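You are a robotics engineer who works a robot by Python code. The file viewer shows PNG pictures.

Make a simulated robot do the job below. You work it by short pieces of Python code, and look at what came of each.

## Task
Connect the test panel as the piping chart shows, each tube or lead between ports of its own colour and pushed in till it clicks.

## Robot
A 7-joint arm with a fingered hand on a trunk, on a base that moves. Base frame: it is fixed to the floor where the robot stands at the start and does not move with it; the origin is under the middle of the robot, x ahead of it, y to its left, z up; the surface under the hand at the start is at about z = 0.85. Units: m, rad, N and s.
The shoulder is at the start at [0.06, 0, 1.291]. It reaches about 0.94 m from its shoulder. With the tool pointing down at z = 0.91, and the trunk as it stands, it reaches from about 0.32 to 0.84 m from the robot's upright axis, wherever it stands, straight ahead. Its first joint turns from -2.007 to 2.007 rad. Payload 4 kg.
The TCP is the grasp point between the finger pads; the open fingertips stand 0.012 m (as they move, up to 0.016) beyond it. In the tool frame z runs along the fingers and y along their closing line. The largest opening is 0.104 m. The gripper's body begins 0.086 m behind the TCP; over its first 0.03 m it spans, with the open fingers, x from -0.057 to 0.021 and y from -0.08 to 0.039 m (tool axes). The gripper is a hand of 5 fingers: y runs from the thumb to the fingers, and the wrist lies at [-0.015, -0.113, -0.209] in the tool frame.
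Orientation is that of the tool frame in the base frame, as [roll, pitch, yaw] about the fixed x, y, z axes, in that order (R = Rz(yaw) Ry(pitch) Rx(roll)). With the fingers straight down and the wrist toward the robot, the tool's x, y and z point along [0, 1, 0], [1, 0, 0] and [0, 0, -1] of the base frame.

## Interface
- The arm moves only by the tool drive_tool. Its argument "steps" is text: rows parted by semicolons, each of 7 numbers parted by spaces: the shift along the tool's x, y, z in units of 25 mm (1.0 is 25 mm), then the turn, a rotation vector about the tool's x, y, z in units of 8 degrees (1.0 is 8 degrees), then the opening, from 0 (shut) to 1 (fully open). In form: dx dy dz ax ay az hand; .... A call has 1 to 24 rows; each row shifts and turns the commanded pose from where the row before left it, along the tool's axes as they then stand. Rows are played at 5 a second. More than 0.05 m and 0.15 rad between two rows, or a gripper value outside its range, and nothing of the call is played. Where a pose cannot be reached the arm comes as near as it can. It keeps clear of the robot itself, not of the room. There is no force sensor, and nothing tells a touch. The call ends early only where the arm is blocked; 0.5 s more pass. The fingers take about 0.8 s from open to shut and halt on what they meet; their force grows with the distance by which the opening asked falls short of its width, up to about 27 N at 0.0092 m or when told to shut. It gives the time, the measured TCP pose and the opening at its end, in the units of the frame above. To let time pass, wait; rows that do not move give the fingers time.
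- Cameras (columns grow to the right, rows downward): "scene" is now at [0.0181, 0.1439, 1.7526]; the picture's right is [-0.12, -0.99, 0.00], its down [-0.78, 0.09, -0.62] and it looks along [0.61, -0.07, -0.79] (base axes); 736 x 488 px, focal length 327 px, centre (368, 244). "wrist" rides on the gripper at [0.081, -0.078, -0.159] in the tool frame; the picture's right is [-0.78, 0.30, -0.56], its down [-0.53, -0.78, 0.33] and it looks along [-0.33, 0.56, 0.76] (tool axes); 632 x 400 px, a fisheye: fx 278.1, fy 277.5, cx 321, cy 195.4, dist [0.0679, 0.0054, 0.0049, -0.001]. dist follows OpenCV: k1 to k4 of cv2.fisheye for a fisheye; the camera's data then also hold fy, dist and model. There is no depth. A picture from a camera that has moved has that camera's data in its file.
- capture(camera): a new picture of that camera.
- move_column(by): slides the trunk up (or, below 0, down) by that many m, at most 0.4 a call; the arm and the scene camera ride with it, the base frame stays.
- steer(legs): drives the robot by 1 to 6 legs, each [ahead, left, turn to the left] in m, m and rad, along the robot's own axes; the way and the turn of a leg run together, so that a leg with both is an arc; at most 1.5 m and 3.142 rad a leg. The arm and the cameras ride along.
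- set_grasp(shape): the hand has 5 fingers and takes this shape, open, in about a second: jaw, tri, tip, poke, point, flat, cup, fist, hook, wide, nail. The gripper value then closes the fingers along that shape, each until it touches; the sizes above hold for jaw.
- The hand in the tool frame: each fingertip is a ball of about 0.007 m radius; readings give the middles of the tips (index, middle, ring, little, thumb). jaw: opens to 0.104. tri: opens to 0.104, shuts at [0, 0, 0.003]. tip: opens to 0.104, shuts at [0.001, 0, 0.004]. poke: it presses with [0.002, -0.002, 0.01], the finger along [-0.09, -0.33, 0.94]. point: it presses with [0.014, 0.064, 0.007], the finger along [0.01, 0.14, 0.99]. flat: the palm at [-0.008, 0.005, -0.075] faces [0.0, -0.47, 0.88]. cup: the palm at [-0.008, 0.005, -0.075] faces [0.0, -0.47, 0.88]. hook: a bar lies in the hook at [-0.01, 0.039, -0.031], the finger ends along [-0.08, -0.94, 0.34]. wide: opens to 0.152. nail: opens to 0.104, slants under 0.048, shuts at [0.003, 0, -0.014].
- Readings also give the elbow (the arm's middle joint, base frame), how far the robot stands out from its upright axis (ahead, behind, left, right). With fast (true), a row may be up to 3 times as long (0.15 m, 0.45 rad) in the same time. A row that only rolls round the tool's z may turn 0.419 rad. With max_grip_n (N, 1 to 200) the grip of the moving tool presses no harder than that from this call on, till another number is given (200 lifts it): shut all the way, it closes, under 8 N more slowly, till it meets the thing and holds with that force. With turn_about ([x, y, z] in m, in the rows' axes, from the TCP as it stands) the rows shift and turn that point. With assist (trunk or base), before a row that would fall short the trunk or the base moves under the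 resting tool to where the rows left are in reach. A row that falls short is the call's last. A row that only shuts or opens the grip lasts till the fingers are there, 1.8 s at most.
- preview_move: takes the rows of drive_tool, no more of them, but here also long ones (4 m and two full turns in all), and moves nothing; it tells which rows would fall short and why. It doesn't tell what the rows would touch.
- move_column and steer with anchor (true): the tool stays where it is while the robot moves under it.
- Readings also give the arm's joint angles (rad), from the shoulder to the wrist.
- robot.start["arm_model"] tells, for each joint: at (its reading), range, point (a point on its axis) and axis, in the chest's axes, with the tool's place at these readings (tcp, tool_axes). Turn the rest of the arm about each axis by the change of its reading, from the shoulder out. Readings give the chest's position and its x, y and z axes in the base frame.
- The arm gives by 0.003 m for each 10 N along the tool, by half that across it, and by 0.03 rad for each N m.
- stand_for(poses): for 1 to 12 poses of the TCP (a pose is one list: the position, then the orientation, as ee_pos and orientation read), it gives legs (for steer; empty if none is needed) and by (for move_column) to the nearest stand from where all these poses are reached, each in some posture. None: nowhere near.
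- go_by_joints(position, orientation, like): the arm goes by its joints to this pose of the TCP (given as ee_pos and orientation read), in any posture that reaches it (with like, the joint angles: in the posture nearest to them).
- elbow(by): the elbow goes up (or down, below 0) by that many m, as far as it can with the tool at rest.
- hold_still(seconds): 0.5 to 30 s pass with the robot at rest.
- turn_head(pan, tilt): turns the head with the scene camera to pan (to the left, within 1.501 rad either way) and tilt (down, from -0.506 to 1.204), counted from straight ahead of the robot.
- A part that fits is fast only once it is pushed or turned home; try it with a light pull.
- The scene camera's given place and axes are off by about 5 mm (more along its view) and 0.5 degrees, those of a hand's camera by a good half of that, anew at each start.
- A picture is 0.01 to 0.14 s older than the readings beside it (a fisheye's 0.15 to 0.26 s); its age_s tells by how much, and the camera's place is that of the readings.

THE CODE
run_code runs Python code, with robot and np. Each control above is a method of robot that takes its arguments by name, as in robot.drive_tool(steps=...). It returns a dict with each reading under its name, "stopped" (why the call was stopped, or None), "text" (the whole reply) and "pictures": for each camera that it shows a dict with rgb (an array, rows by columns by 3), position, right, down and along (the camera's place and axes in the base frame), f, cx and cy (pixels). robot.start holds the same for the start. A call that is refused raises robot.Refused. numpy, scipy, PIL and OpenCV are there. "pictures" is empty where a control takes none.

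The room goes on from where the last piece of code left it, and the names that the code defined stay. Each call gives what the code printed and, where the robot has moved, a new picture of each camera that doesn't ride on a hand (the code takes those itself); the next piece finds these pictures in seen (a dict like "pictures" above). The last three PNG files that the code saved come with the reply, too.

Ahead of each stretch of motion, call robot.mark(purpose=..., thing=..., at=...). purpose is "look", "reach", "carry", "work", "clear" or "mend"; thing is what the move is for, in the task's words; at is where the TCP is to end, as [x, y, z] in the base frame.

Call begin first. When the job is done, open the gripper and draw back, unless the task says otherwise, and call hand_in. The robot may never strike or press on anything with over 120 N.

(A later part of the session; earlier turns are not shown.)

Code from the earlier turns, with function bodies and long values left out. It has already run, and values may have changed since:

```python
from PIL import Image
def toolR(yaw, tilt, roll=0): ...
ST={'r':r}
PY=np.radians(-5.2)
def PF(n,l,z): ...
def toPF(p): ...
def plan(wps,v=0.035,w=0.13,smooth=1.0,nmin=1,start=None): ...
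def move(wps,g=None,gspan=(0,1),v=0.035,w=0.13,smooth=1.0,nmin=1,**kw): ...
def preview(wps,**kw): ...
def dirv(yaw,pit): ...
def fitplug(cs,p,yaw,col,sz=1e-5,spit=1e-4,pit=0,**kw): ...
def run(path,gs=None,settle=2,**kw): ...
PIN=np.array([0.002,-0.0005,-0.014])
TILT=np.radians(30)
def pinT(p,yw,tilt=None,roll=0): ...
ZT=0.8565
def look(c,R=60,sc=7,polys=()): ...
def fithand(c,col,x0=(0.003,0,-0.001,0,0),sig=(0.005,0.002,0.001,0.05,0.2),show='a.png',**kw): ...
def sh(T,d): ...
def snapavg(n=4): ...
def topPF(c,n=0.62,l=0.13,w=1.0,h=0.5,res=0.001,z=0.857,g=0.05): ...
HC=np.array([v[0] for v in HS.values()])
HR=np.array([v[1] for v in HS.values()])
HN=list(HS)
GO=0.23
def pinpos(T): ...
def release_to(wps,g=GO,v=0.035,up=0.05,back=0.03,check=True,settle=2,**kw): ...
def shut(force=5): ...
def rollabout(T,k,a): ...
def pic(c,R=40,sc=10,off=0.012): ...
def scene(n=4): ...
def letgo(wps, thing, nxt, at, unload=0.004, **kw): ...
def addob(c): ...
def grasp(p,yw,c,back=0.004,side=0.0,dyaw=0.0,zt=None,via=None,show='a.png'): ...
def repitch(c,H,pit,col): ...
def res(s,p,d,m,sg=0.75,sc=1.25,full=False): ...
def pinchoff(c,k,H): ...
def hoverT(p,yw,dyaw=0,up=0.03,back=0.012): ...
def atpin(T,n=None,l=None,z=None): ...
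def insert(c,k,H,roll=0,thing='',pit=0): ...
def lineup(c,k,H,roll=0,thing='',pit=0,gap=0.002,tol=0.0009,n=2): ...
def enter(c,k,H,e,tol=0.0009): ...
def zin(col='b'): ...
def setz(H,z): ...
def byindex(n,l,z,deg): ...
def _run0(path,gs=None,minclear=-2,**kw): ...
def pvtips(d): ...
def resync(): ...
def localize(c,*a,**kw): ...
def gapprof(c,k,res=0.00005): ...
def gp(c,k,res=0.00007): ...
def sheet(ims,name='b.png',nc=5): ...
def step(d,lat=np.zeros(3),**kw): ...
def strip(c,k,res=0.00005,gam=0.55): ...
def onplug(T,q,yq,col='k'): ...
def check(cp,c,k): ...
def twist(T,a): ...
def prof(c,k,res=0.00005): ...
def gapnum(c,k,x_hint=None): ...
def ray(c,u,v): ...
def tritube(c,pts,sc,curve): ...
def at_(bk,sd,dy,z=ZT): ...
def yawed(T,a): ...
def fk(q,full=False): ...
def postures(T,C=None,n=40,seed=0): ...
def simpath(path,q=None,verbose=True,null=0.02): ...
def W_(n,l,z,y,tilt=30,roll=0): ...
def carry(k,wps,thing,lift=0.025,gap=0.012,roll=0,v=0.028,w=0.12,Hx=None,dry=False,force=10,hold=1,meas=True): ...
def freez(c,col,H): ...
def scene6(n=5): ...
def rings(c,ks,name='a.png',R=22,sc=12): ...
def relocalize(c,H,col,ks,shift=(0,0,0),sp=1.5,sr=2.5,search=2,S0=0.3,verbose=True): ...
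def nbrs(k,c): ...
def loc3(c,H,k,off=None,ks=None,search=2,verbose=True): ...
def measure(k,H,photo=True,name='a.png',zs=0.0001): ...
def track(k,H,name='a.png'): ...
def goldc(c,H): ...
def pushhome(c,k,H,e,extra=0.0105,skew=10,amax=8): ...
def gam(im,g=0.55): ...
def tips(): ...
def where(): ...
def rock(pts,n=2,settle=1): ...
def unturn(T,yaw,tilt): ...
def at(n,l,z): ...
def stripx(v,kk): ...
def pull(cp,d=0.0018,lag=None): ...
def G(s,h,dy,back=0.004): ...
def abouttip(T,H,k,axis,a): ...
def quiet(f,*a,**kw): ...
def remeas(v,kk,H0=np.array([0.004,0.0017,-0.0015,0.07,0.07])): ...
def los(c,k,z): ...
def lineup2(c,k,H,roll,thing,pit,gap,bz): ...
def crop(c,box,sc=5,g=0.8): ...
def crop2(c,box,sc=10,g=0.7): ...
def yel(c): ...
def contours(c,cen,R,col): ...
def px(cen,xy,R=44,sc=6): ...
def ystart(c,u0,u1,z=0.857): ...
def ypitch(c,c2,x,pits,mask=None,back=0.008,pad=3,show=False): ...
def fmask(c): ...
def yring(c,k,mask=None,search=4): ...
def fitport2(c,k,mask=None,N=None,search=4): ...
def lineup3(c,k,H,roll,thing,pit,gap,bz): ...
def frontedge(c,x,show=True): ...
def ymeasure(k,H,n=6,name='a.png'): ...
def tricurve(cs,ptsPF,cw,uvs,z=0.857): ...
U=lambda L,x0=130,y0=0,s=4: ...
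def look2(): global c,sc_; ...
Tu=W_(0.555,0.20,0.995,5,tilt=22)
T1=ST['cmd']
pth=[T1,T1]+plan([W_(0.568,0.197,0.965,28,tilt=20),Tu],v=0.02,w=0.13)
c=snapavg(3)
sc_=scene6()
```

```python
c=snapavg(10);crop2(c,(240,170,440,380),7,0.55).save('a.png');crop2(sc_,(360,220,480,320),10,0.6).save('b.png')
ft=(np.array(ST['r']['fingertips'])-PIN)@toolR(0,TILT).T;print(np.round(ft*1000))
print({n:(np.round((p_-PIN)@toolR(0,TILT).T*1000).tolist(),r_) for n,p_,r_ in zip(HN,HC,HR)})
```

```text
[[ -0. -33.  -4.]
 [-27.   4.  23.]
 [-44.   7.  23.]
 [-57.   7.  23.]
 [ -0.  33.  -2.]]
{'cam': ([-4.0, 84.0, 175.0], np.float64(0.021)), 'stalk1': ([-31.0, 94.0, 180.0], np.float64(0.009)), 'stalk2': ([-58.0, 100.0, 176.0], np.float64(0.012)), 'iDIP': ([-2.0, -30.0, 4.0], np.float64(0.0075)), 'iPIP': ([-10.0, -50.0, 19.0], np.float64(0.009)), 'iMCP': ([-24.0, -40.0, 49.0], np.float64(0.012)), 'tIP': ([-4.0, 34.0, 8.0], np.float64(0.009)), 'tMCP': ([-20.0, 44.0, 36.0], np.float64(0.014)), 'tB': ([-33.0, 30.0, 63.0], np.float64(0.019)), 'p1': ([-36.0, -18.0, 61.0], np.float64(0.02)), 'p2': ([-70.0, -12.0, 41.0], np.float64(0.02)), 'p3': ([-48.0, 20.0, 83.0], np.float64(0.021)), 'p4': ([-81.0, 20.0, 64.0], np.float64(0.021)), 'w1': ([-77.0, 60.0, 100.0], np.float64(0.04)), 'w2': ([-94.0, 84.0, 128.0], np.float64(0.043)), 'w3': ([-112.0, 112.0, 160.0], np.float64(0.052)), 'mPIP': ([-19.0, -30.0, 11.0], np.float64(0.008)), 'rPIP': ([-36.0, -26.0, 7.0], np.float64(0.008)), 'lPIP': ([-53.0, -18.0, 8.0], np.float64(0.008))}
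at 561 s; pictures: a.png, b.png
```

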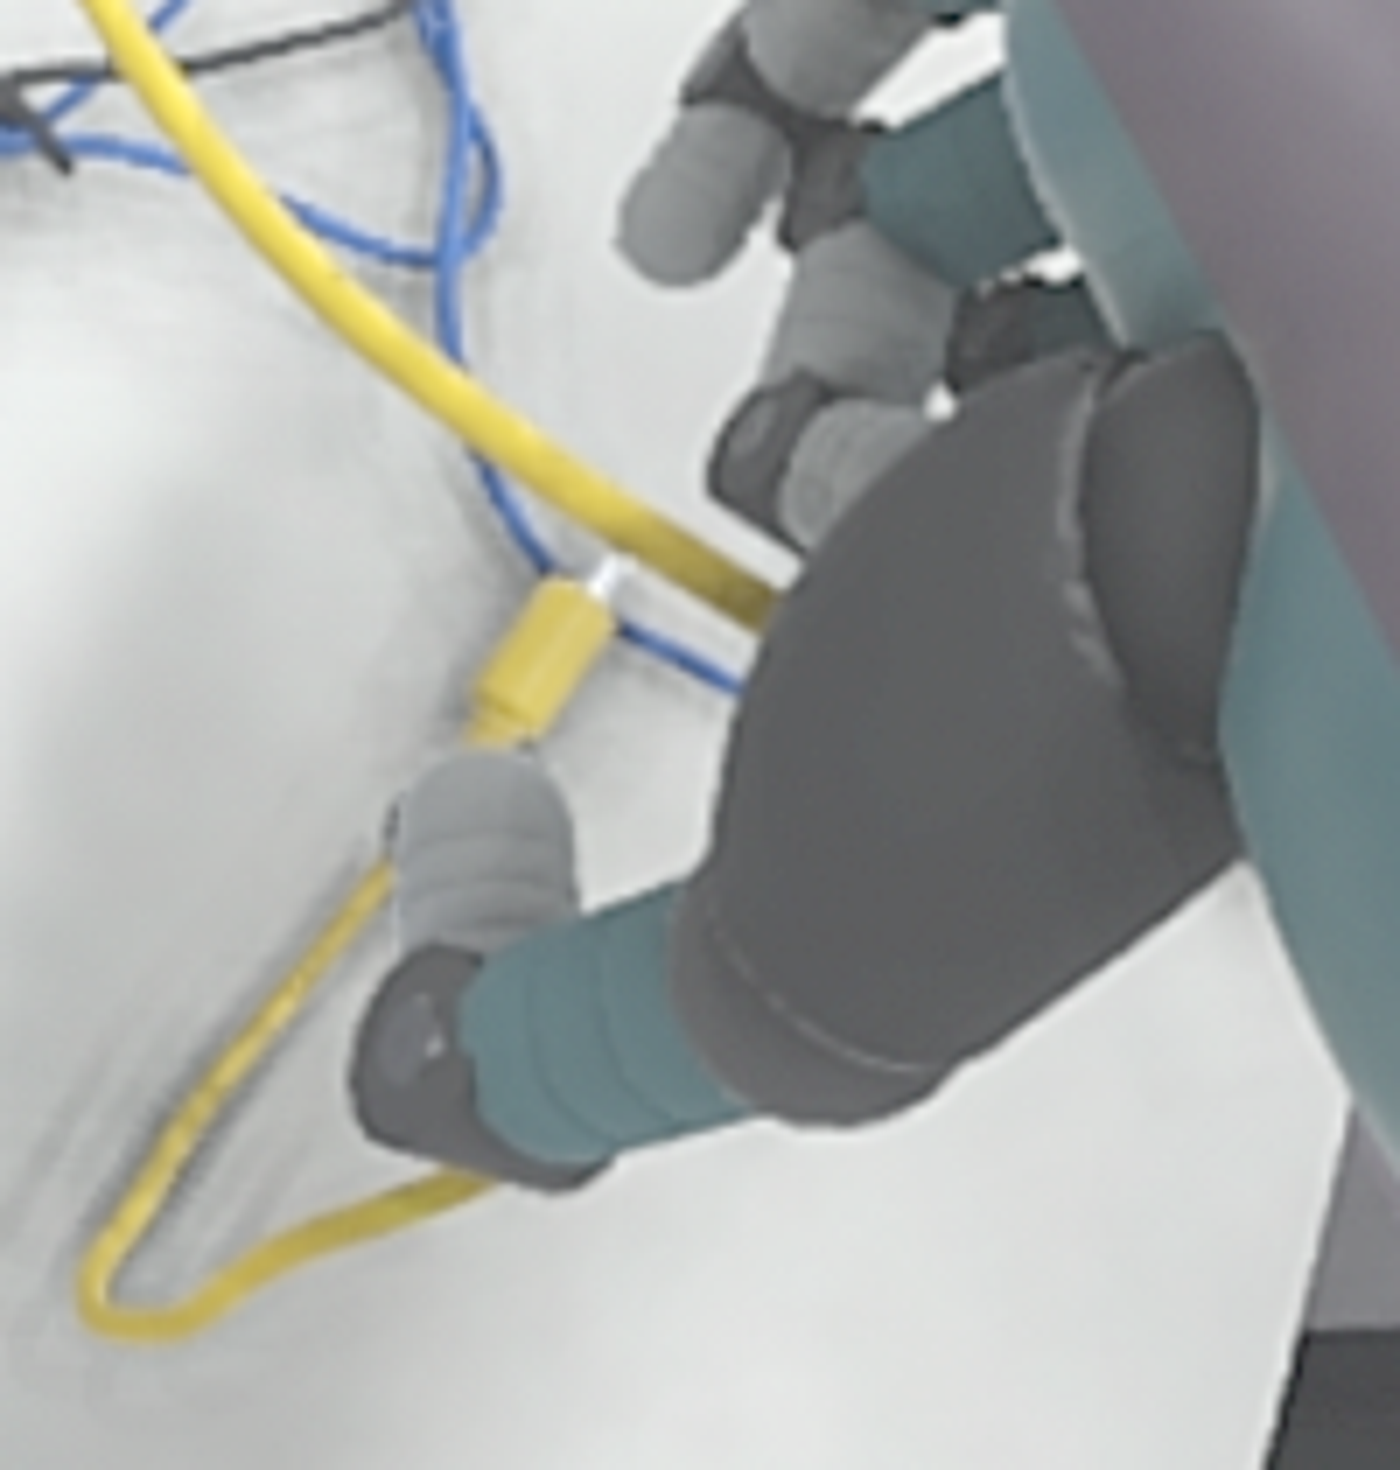

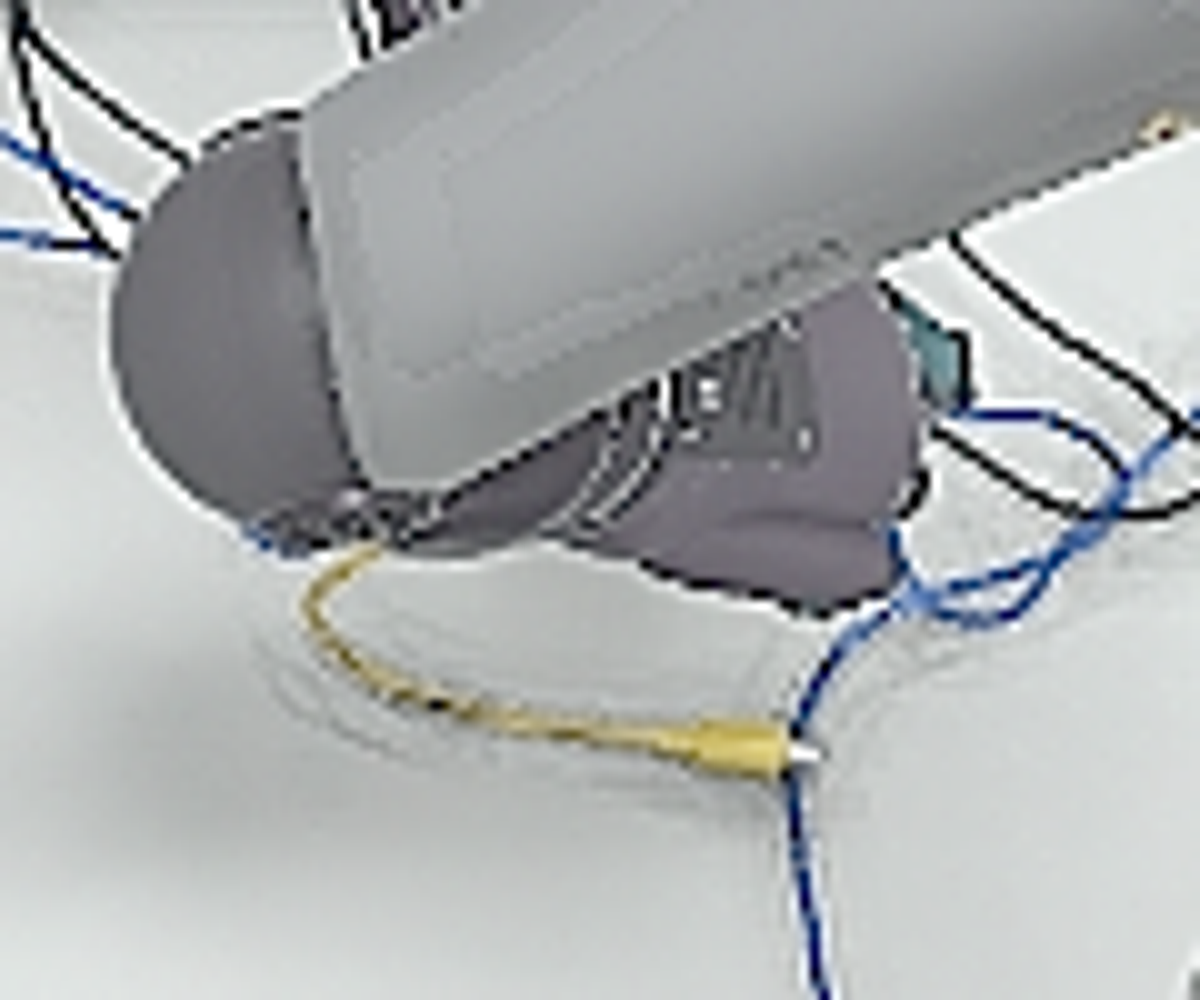

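```python
Tu=W_(0.548,0.175,1.05,-15,tilt=22)
print(preview([Tu]).split('fingertips')[0])
robot.mark(purpose='clear',thing='yellow lead',at=Tu[:3,3].tolist())
move([W_(0.553,0.185,1.01,0,tilt=22),Tu],v=0.02,w=0.13)
c=snapavg(3);Image.fromarray(c['rgb']).resize((1264,800),Image.LANCZOS).save('b.png')
sc_=scene6();topPF(sc_,n=0.63,l=0.12,w=0.8,h=0.54,res=0.00056).save('a.png')
```

```text
every row is in reach

t 562.5 tcp [0.5637 0.1248 1.0372] err mm [-0.3 -1.1  0.9] deg [-0.18  0.06  0.12] open 0.0522 q [ 0.48  0.55  0.79  2.12  1.91 -1.25 -0.01] stopped None
at 563 s; pictures: scene, b.png, a.png
```

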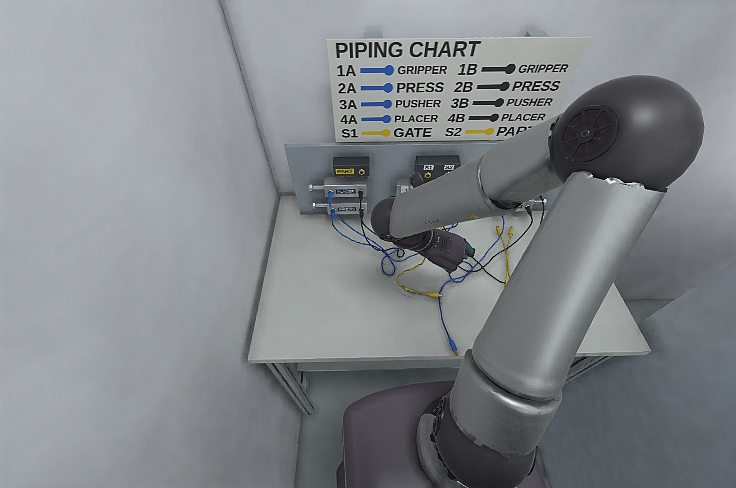

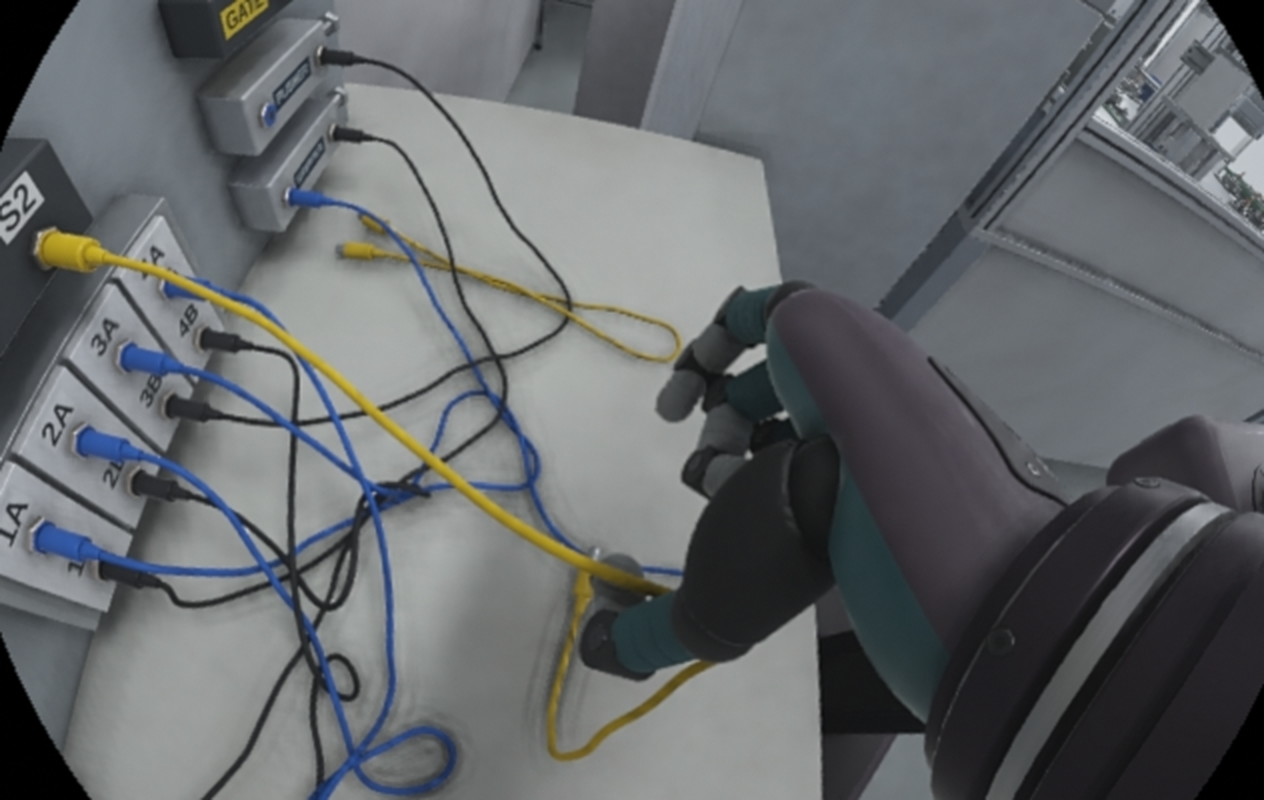

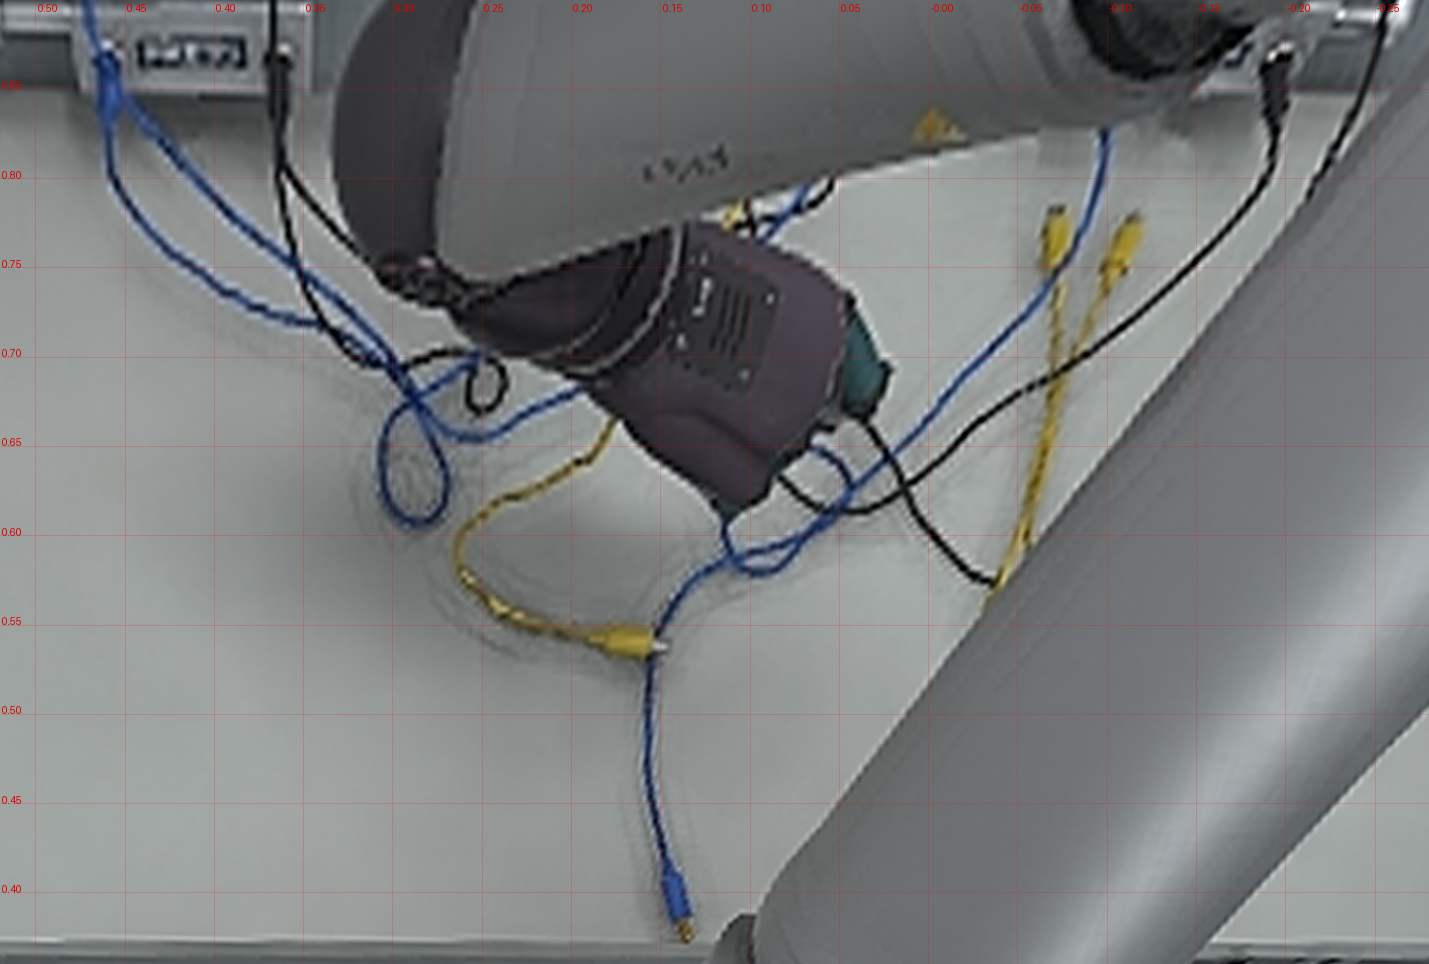

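```python
Tu=W_(0.535,0.19,1.10,-25,tilt=22)
print(preview([Tu]).split('fingertips')[0])
pth=plan([W_(0.55,0.19,1.055,-15,tilt=22),Tu],v=0.015,w=0.1,smooth=0.5)
run([ST['cmd']]+pth,[0.75]+[0.95]*len(pth))
c=snapavg(3);Image.fromarray(c['rgb']).resize((1264,800),Image.LANCZOS).save('b.png')
sc_=scene6();topPF(sc_,n=0.63,l=0.12,w=0.8,h=0.54,res=0.00056).save('a.png')
```

```text
every row is in reach

t 565.1 tcp [0.5516 0.1413 1.0855] err mm [-0.4 -0.1 -0.8] deg [-0.39  0.35  0.08] open 0.0957 q [ 0.48  0.46  0.86  2.03  2.13 -1.42 -0.03] stopped None
at 565 s; pictures: scene, b.png, a.png
```

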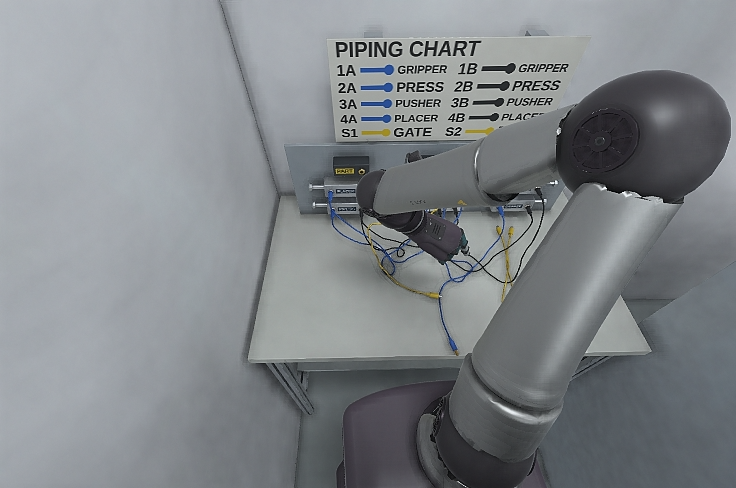

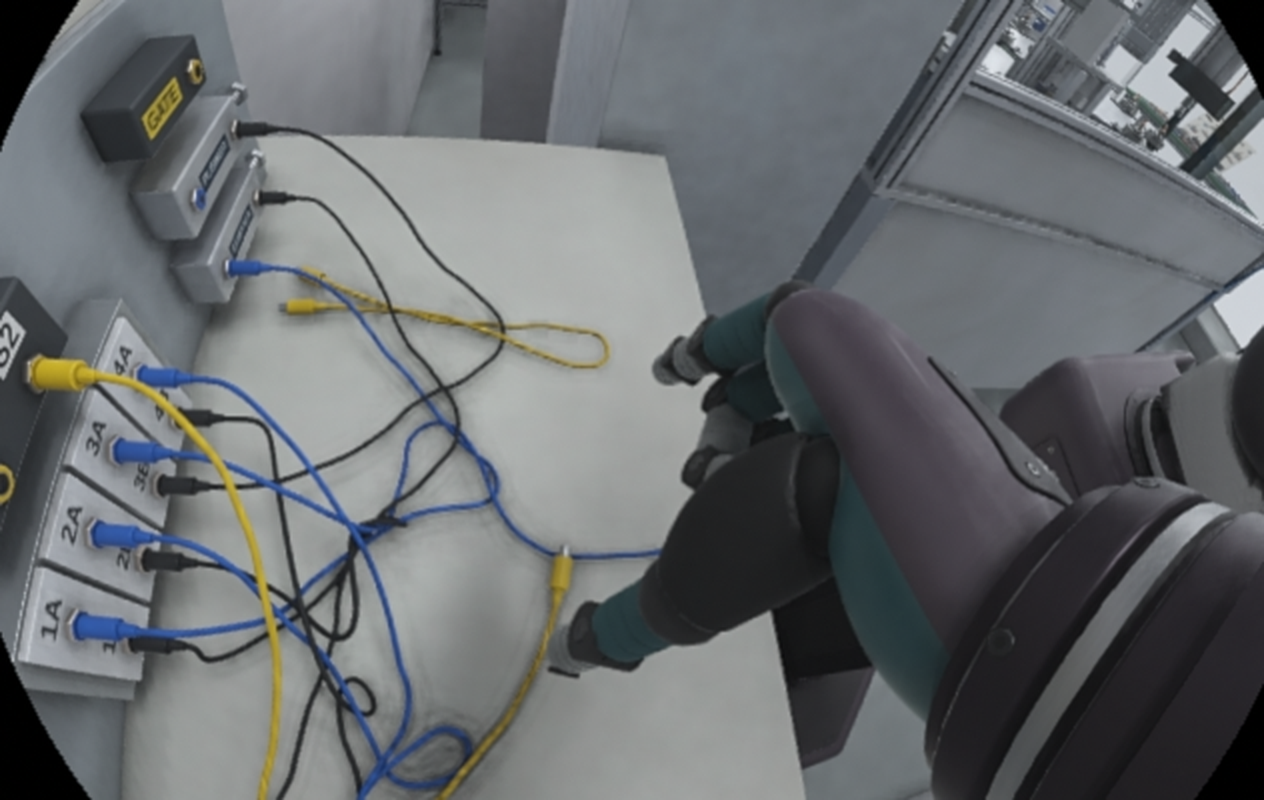

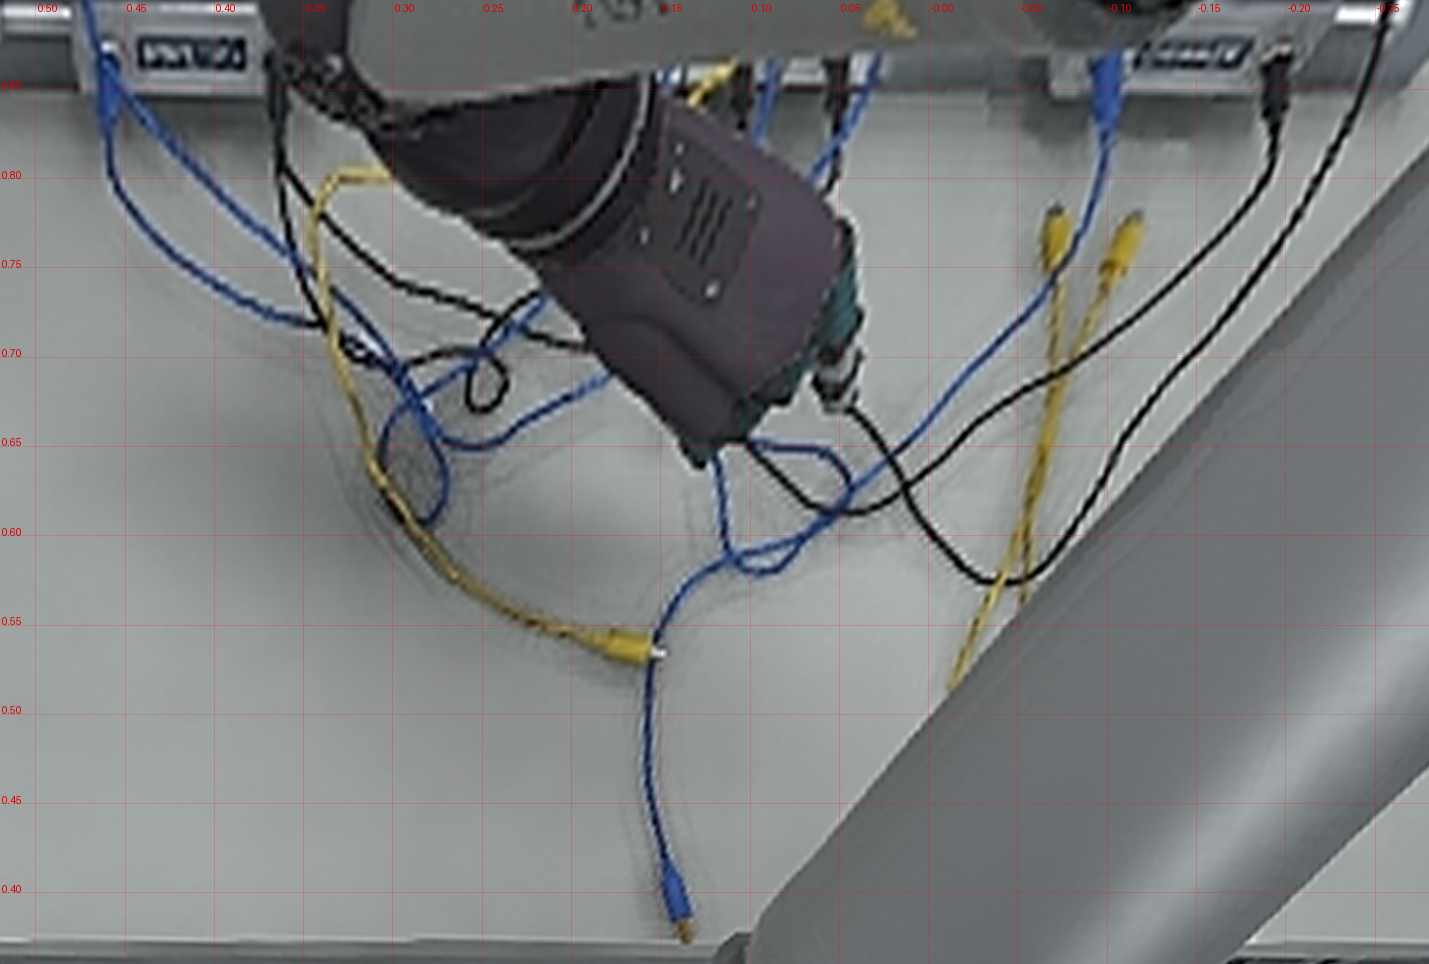

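```python
p=PF(0.538,0.169,0.858);yw=PY+np.radians(-102)
Th=hoverT(p,yw,np.radians(-2),0.03,0.015)
Wl=[W_(0.535,0.19,0.98,-70,tilt=27),Th]
print(preview(Wl).split('fingertips')[0]);pth=plan(Wl,v=0.03,w=0.13);qs=simpath(pth[::2])
robot.mark(purpose='reach',thing='yellow lead plug for PART',at=pinT(p,yw)[:3,3].tolist())
move(Wl,g=GO,gspan=(0,0.6),v=0.03,w=0.13)
c=snapavg(3);p2,yw2,pt=fitplug([c],p,yw,'y',gates=(8,6,3,2,1.2),spit=0.15,pit=0.05);print(toPF(p2),np.degrees(yw2-PY));look(c,90,6).save('b.png')
```

```text
every row is in reach

[0.535 0.19  1.091] [ 0.37  0.47  0.73  2.01  2.17 -1.39  0.  ] dq 0.13 err 0.0000 [(241, 'plugS2', 'tIP')]
[0.535 0.19  1.054] [ 0.24  0.6   0.58  1.92  2.25 -1.42  0.21] dq 0.21 err 0.0000 [(227, 'plug1A', 'tIP')]
[0.535 0.19  1.014] [ 0.16  0.74  0.46  1.81  2.36 -1.43  0.39] dq 0.18 err 0.0000 [(204, 'PART', 'w3')]
[0.536 0.19  0.975] [ 0.13  0.88  0.38  1.69  2.47 -1.44  0.54] dq 0.15 err 0.0000 [(159, 'PART', 'w3')]
[0.538 0.189 0.934] [ 0.14  1.02  0.34  1.55  2.58 -1.45  0.67] dq 0.14 err 0.0000 [(121, 'PART', 'w3')]
[0.541 0.188 0.896] [ 0.19  1.15  0.33  1.41  2.68 -1.47  0.79] dq 0.14 err 0.0000 [(87, 'plug1A', 'w3')]
t 568.0 tcp [0.553  0.1351 0.8747] err mm [-0.8 -0.6  1.3] deg [-0.24  0.27 -0.  ] open 0.0239 q [ 0.3   1.23  0.5   1.39  2.56 -1.52  0.92] stopped None
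plug [0.5509 0.1212 0.858 ] yaw -109.4 pitch 2.0 sd mm [0.08 0.15 0.01] deg [1.  2.2] [(0, 165)]
[0.5385 0.1678 0.858 ] -104.44654477064357
at 568 s; pictures: scene, a.png, b.png
```

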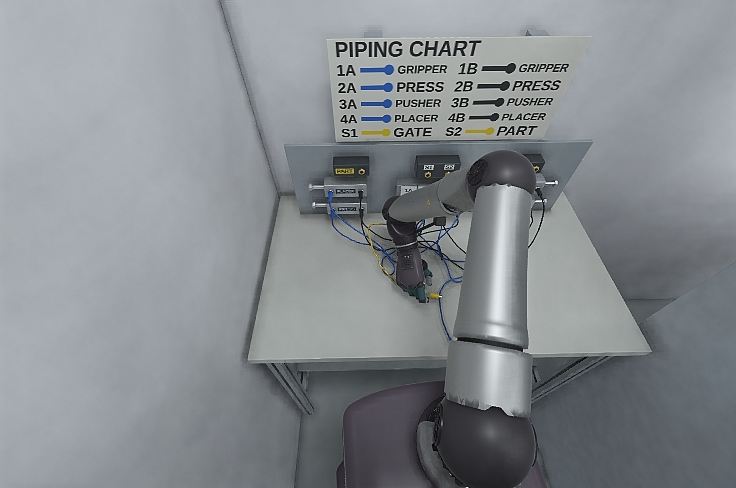

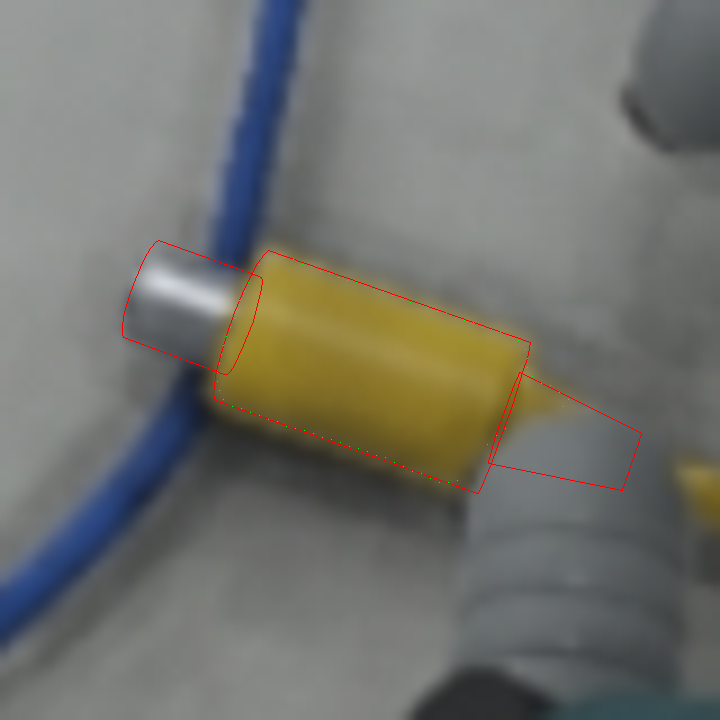

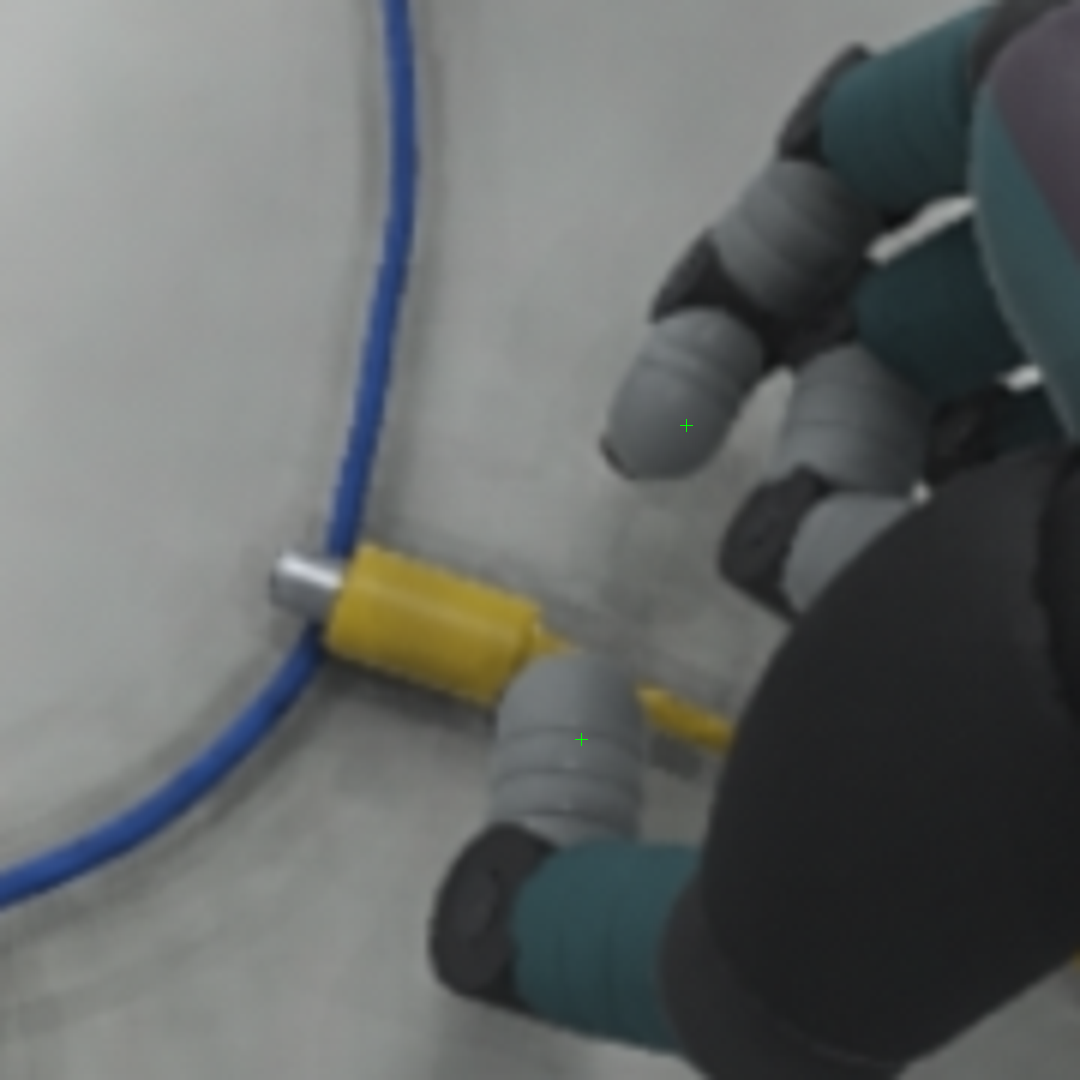

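```python
p,yw=p2,yw2
Tg,c1=grasp(p,yw,c,back=0.005,dyaw=np.radians(-2),side=0.001,zt=ZT-0.0008,show='b.png')
c=snapavg(3);x=fithand(c,'y',x0=[0.005,0.0,0.0,0.03,0.05],sig=(0.008,0.003,0.0001,0.2,0.02),show='a.png',gates=(6,3,2,1.2));frontedge(c,x);look(c,70,7).save('b.png')
```

```text
clear [(54, 'plug1A', 'w3', 4), (73, 'plug2A', 'w3', 4), (83, 'valve', 'w3', 3)]
t 569.4 tcp [0.5497 0.1206 0.8445] err mm [0.2 0.4 1.9] deg [-0.26  0.19  0.27] open 0.0239 q [ 0.33  1.29  0.48  1.35  2.54 -1.48  0.92] stopped None
pinch z 0.8576 [0.001, 0.019, -0.0142] [0.0028, -0.0201, -0.014]
in hand mm [ 5.4 -1.4  0. ] yaw,pitch [1.  2.5] sd [0.1 0.1 0.1] [0.6 1.1] tip [25.8 -1.1  0.9] [(0, 203)] tips [[-1.0, -19.5, -0.3], [0.7, 19.6, 0.4]]
406 view angle at pitch 0: -6.4 [-0.93 -0.97 -0.9  -0.86 -0.87 -0.72 -0.67 -0.7  -0.72 -0.74 -0.66] sag 0.04
at 569 s; pictures: scene, a.png, b.png
```

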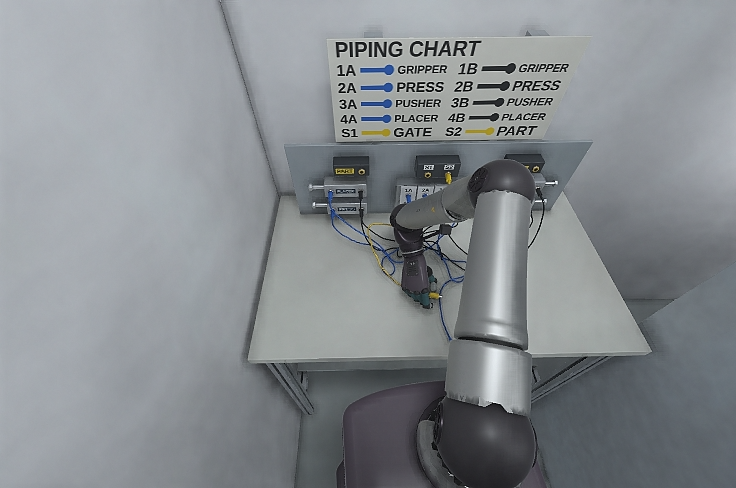

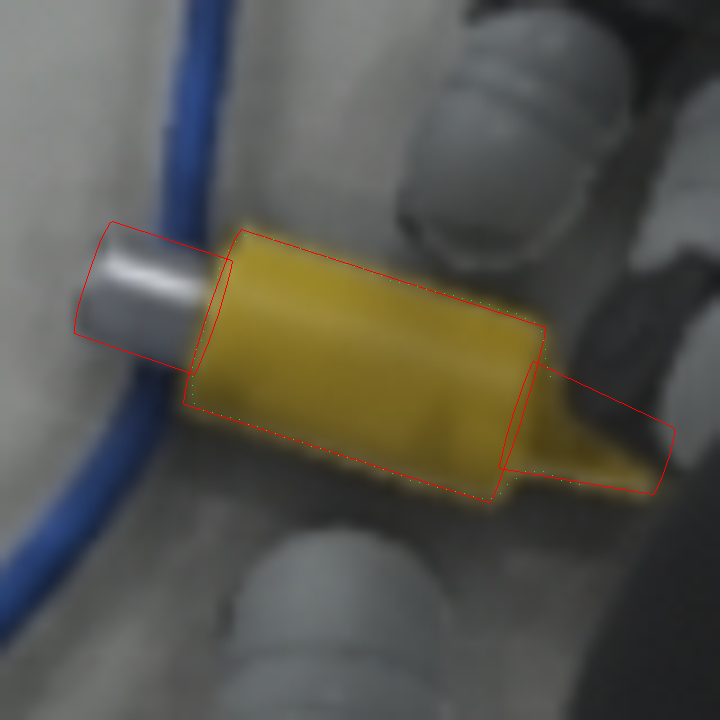

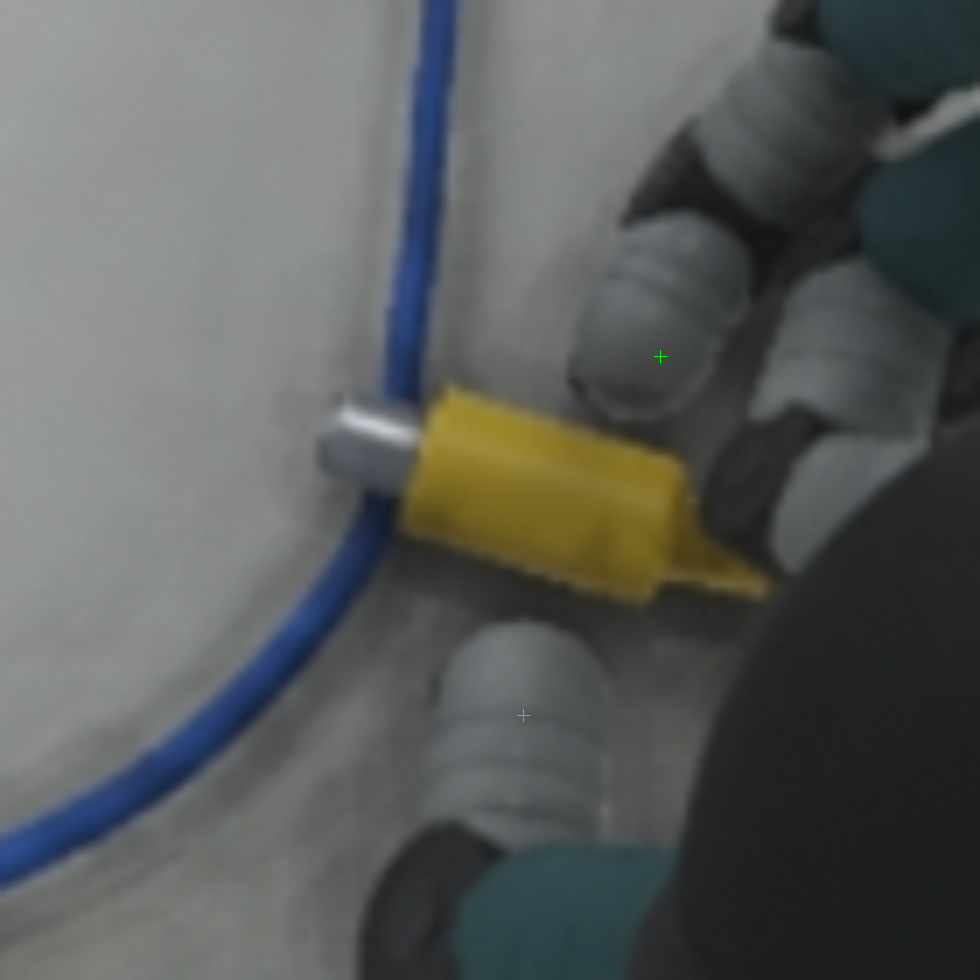

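```python
T1=sh(Tg,-0.0015*dirv(yw+np.pi/2,0));run([T1,T1],[GO,0.0],settle=0,max_grip_n=5)
k='PART';ROLL=np.radians(-4);ST.pop('seenoff',None);H=np.array([0.005,0.001,-0.0008,np.radians(4),np.radians(6)])
wps=[(W_(0,0,0,-78,tilt=29),0.53,0.24,0.96),(W_(0,0,0,-38,tilt=27,roll=-2),0.57,0.335,1.05),(W_(0,0,0,-12,tilt=25,roll=-4),0.68,0.358,1.07)]
pth=carry(k,wps,'yellow lead plug to PART',lift=0.025,Hx=H,roll=ROLL,w=0.12,force=12,hold=2,dry=True)
qs=simpath(pth[::2])
```

```text
t 570.4 tcp [0.5479 0.1209 0.8445] err mm [-0.2  0.2  1.9] deg [-0.21  0.16  0.27] open 0.0111 q [ 0.33  1.29  0.48  1.35  2.54 -1.48  0.92] stopped None
end clear [(6, 'PART', 'tIP'), (31, 'chart', 'cam'), (52, 'PLAC', 'tIP')]
[(34, 'PART', 'tIP', 21), (54, 'chart', 'cam', 21), (57, 'plug1A', 'w3', 0)] 22
every row is in reach

[0.538 0.172 0.86 ] [ 0.31  1.27  0.45  1.36  2.58 -1.47  0.9 ] dq 0.03 err 0.0000 [(57, 'plug1A', 'w3')]
[0.538 0.172 0.877] [ 0.31  1.23  0.43  1.38  2.6  -1.48  0.89] dq 0.05 err 0.0000 [(65, 'plug1A', 'w3')]
[0.535 0.194 0.903] [ 0.23  1.14  0.44  1.46  2.58 -1.48  0.84] dq 0.08 err 0.0000 [(98, 'plugPLACb', 'w3')]
[0.532 0.226 0.943] [ 0.13  1.03  0.46  1.56  2.53 -1.5   0.77] dq 0.12 err 0.0000 [(129, 'plugPLACb', 'w3')]
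[0.538 0.258 0.977] [ 0.03  0.94  0.48  1.6   2.48 -1.54  0.66] dq 0.10 err 0.0000 [(160, 'PART', 'w3')]
[0.551 0.29  1.007] [-0.06  0.88  0.49  1.6   2.42 -1.58  0.53] dq 0.13 err 0.0000 [(145, 'wall', 'w3')]
[0.565 0.322 1.037] [-0.13  0.82  0.51  1.6   2.35 -1.61  0.38] dq 0.15 err 0.0000 [(109, 'wall', 'w3')]
[0.601 0.342 1.056] [-0.17  0.81  0.5   1.55  2.24 -1.61  0.18] dq 0.20 err 0.0000 [(91, 'wall', 'w3')]
[0.653 0.352 1.065] [-0.18  0.83  0.48  1.45  2.11 -1.56 -0.05] dq 0.23 err 0.0000 [(88, 'wall', 'w3')]
[0.707 0.358 1.069] [-0.18  0.88  0.46  1.34  2.02 -1.5  -0.25] dq 0.20 err 0.0000 [(91, 'wall', 'w3')]
[0.759 0.359 1.068] [-0.17  0.96  0.45  1.18  1.96 -1.46 -0.41] dq 0.16 err 0.0000 [(46, 'PART', 'tIP')]
at 570 s; pictures: scene
```

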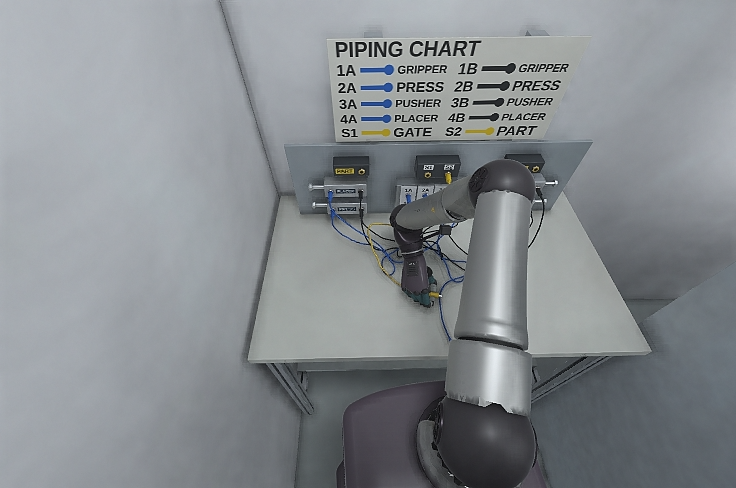

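```python
carry(k,wps,'yellow lead plug to PART',lift=0.025,Hx=H,roll=ROLL,w=0.12,force=12,hold=2,meas=False)
c=snapavg(3);x=fithand(c,'y',x0=H,sig=(0.005,0.003,0.0001,0.2,0.1),show=None,gates=(8,6,3,2,1.2));x[2]=H[2]
c,H,e=ymeasure(k,x);crop(c,(100,0,560,400),3).save('b.png')
```

```text
end clear [(6, 'PART', 'tIP'), (31, 'chart', 'cam'), (52, 'PLAC', 'tIP')]
[(34, 'PART', 'tIP', 21), (54, 'chart', 'cam', 21), (57, 'plug1A', 'w3', 0)] 22
every row is in reach

t 576.4 tcp [0.8049 0.2899 1.0503] err mm [ 1.9  0.6 -1.9] deg [-0.49 -0.08 -0.01] open 0.008 q [-0.06  1.05  0.68  1.12  1.76 -1.58 -0.4 ] stopped None
in hand mm [ 6.5  0.4 -0.8] yaw,pitch [2.4 9.8] sd [0.1 0.1 0.1] [0.8 1.5] tip [26.6  1.3  2.7] [(0, 168)] tips [[1.1, -10.4, 0.5], [1.0, 13.4, 2.2]]
in hand mm [ 6.7  0.4 -0.8] yaw,pitch [1.4 7.7] sd [0.1 0.1 0.1] [0.4 0.2] tip [26.9  0.9  2. ] [(0, 172)] tips [[1.1, -10.4, 0.5], [1.0, 13.4, 2.2]]
sag -0.07 pitch 7.7
loc [-1.2 -0.7 -0.1  1.1 -2.1  0.4] {'PART': ([-0.1, -0.0], 0.11)}
tip rel. port (n,l,z) mm [-9.2 -0.1  0.4] dir yaw,pitch [-2.4  2.1] seen-cmd [ 1.2  1.4 -0.2] [-0.34 -0.17  0.07]
('read', [-36.0, 0.4, -0.5], 'cmd', [-37.8, -0.6, 1.4], 'tips', [[1.1, -10.4, 0.5], [1.0, 13.4, 2.2]])
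at 576 s; pictures: scene, a.png, b.png
```

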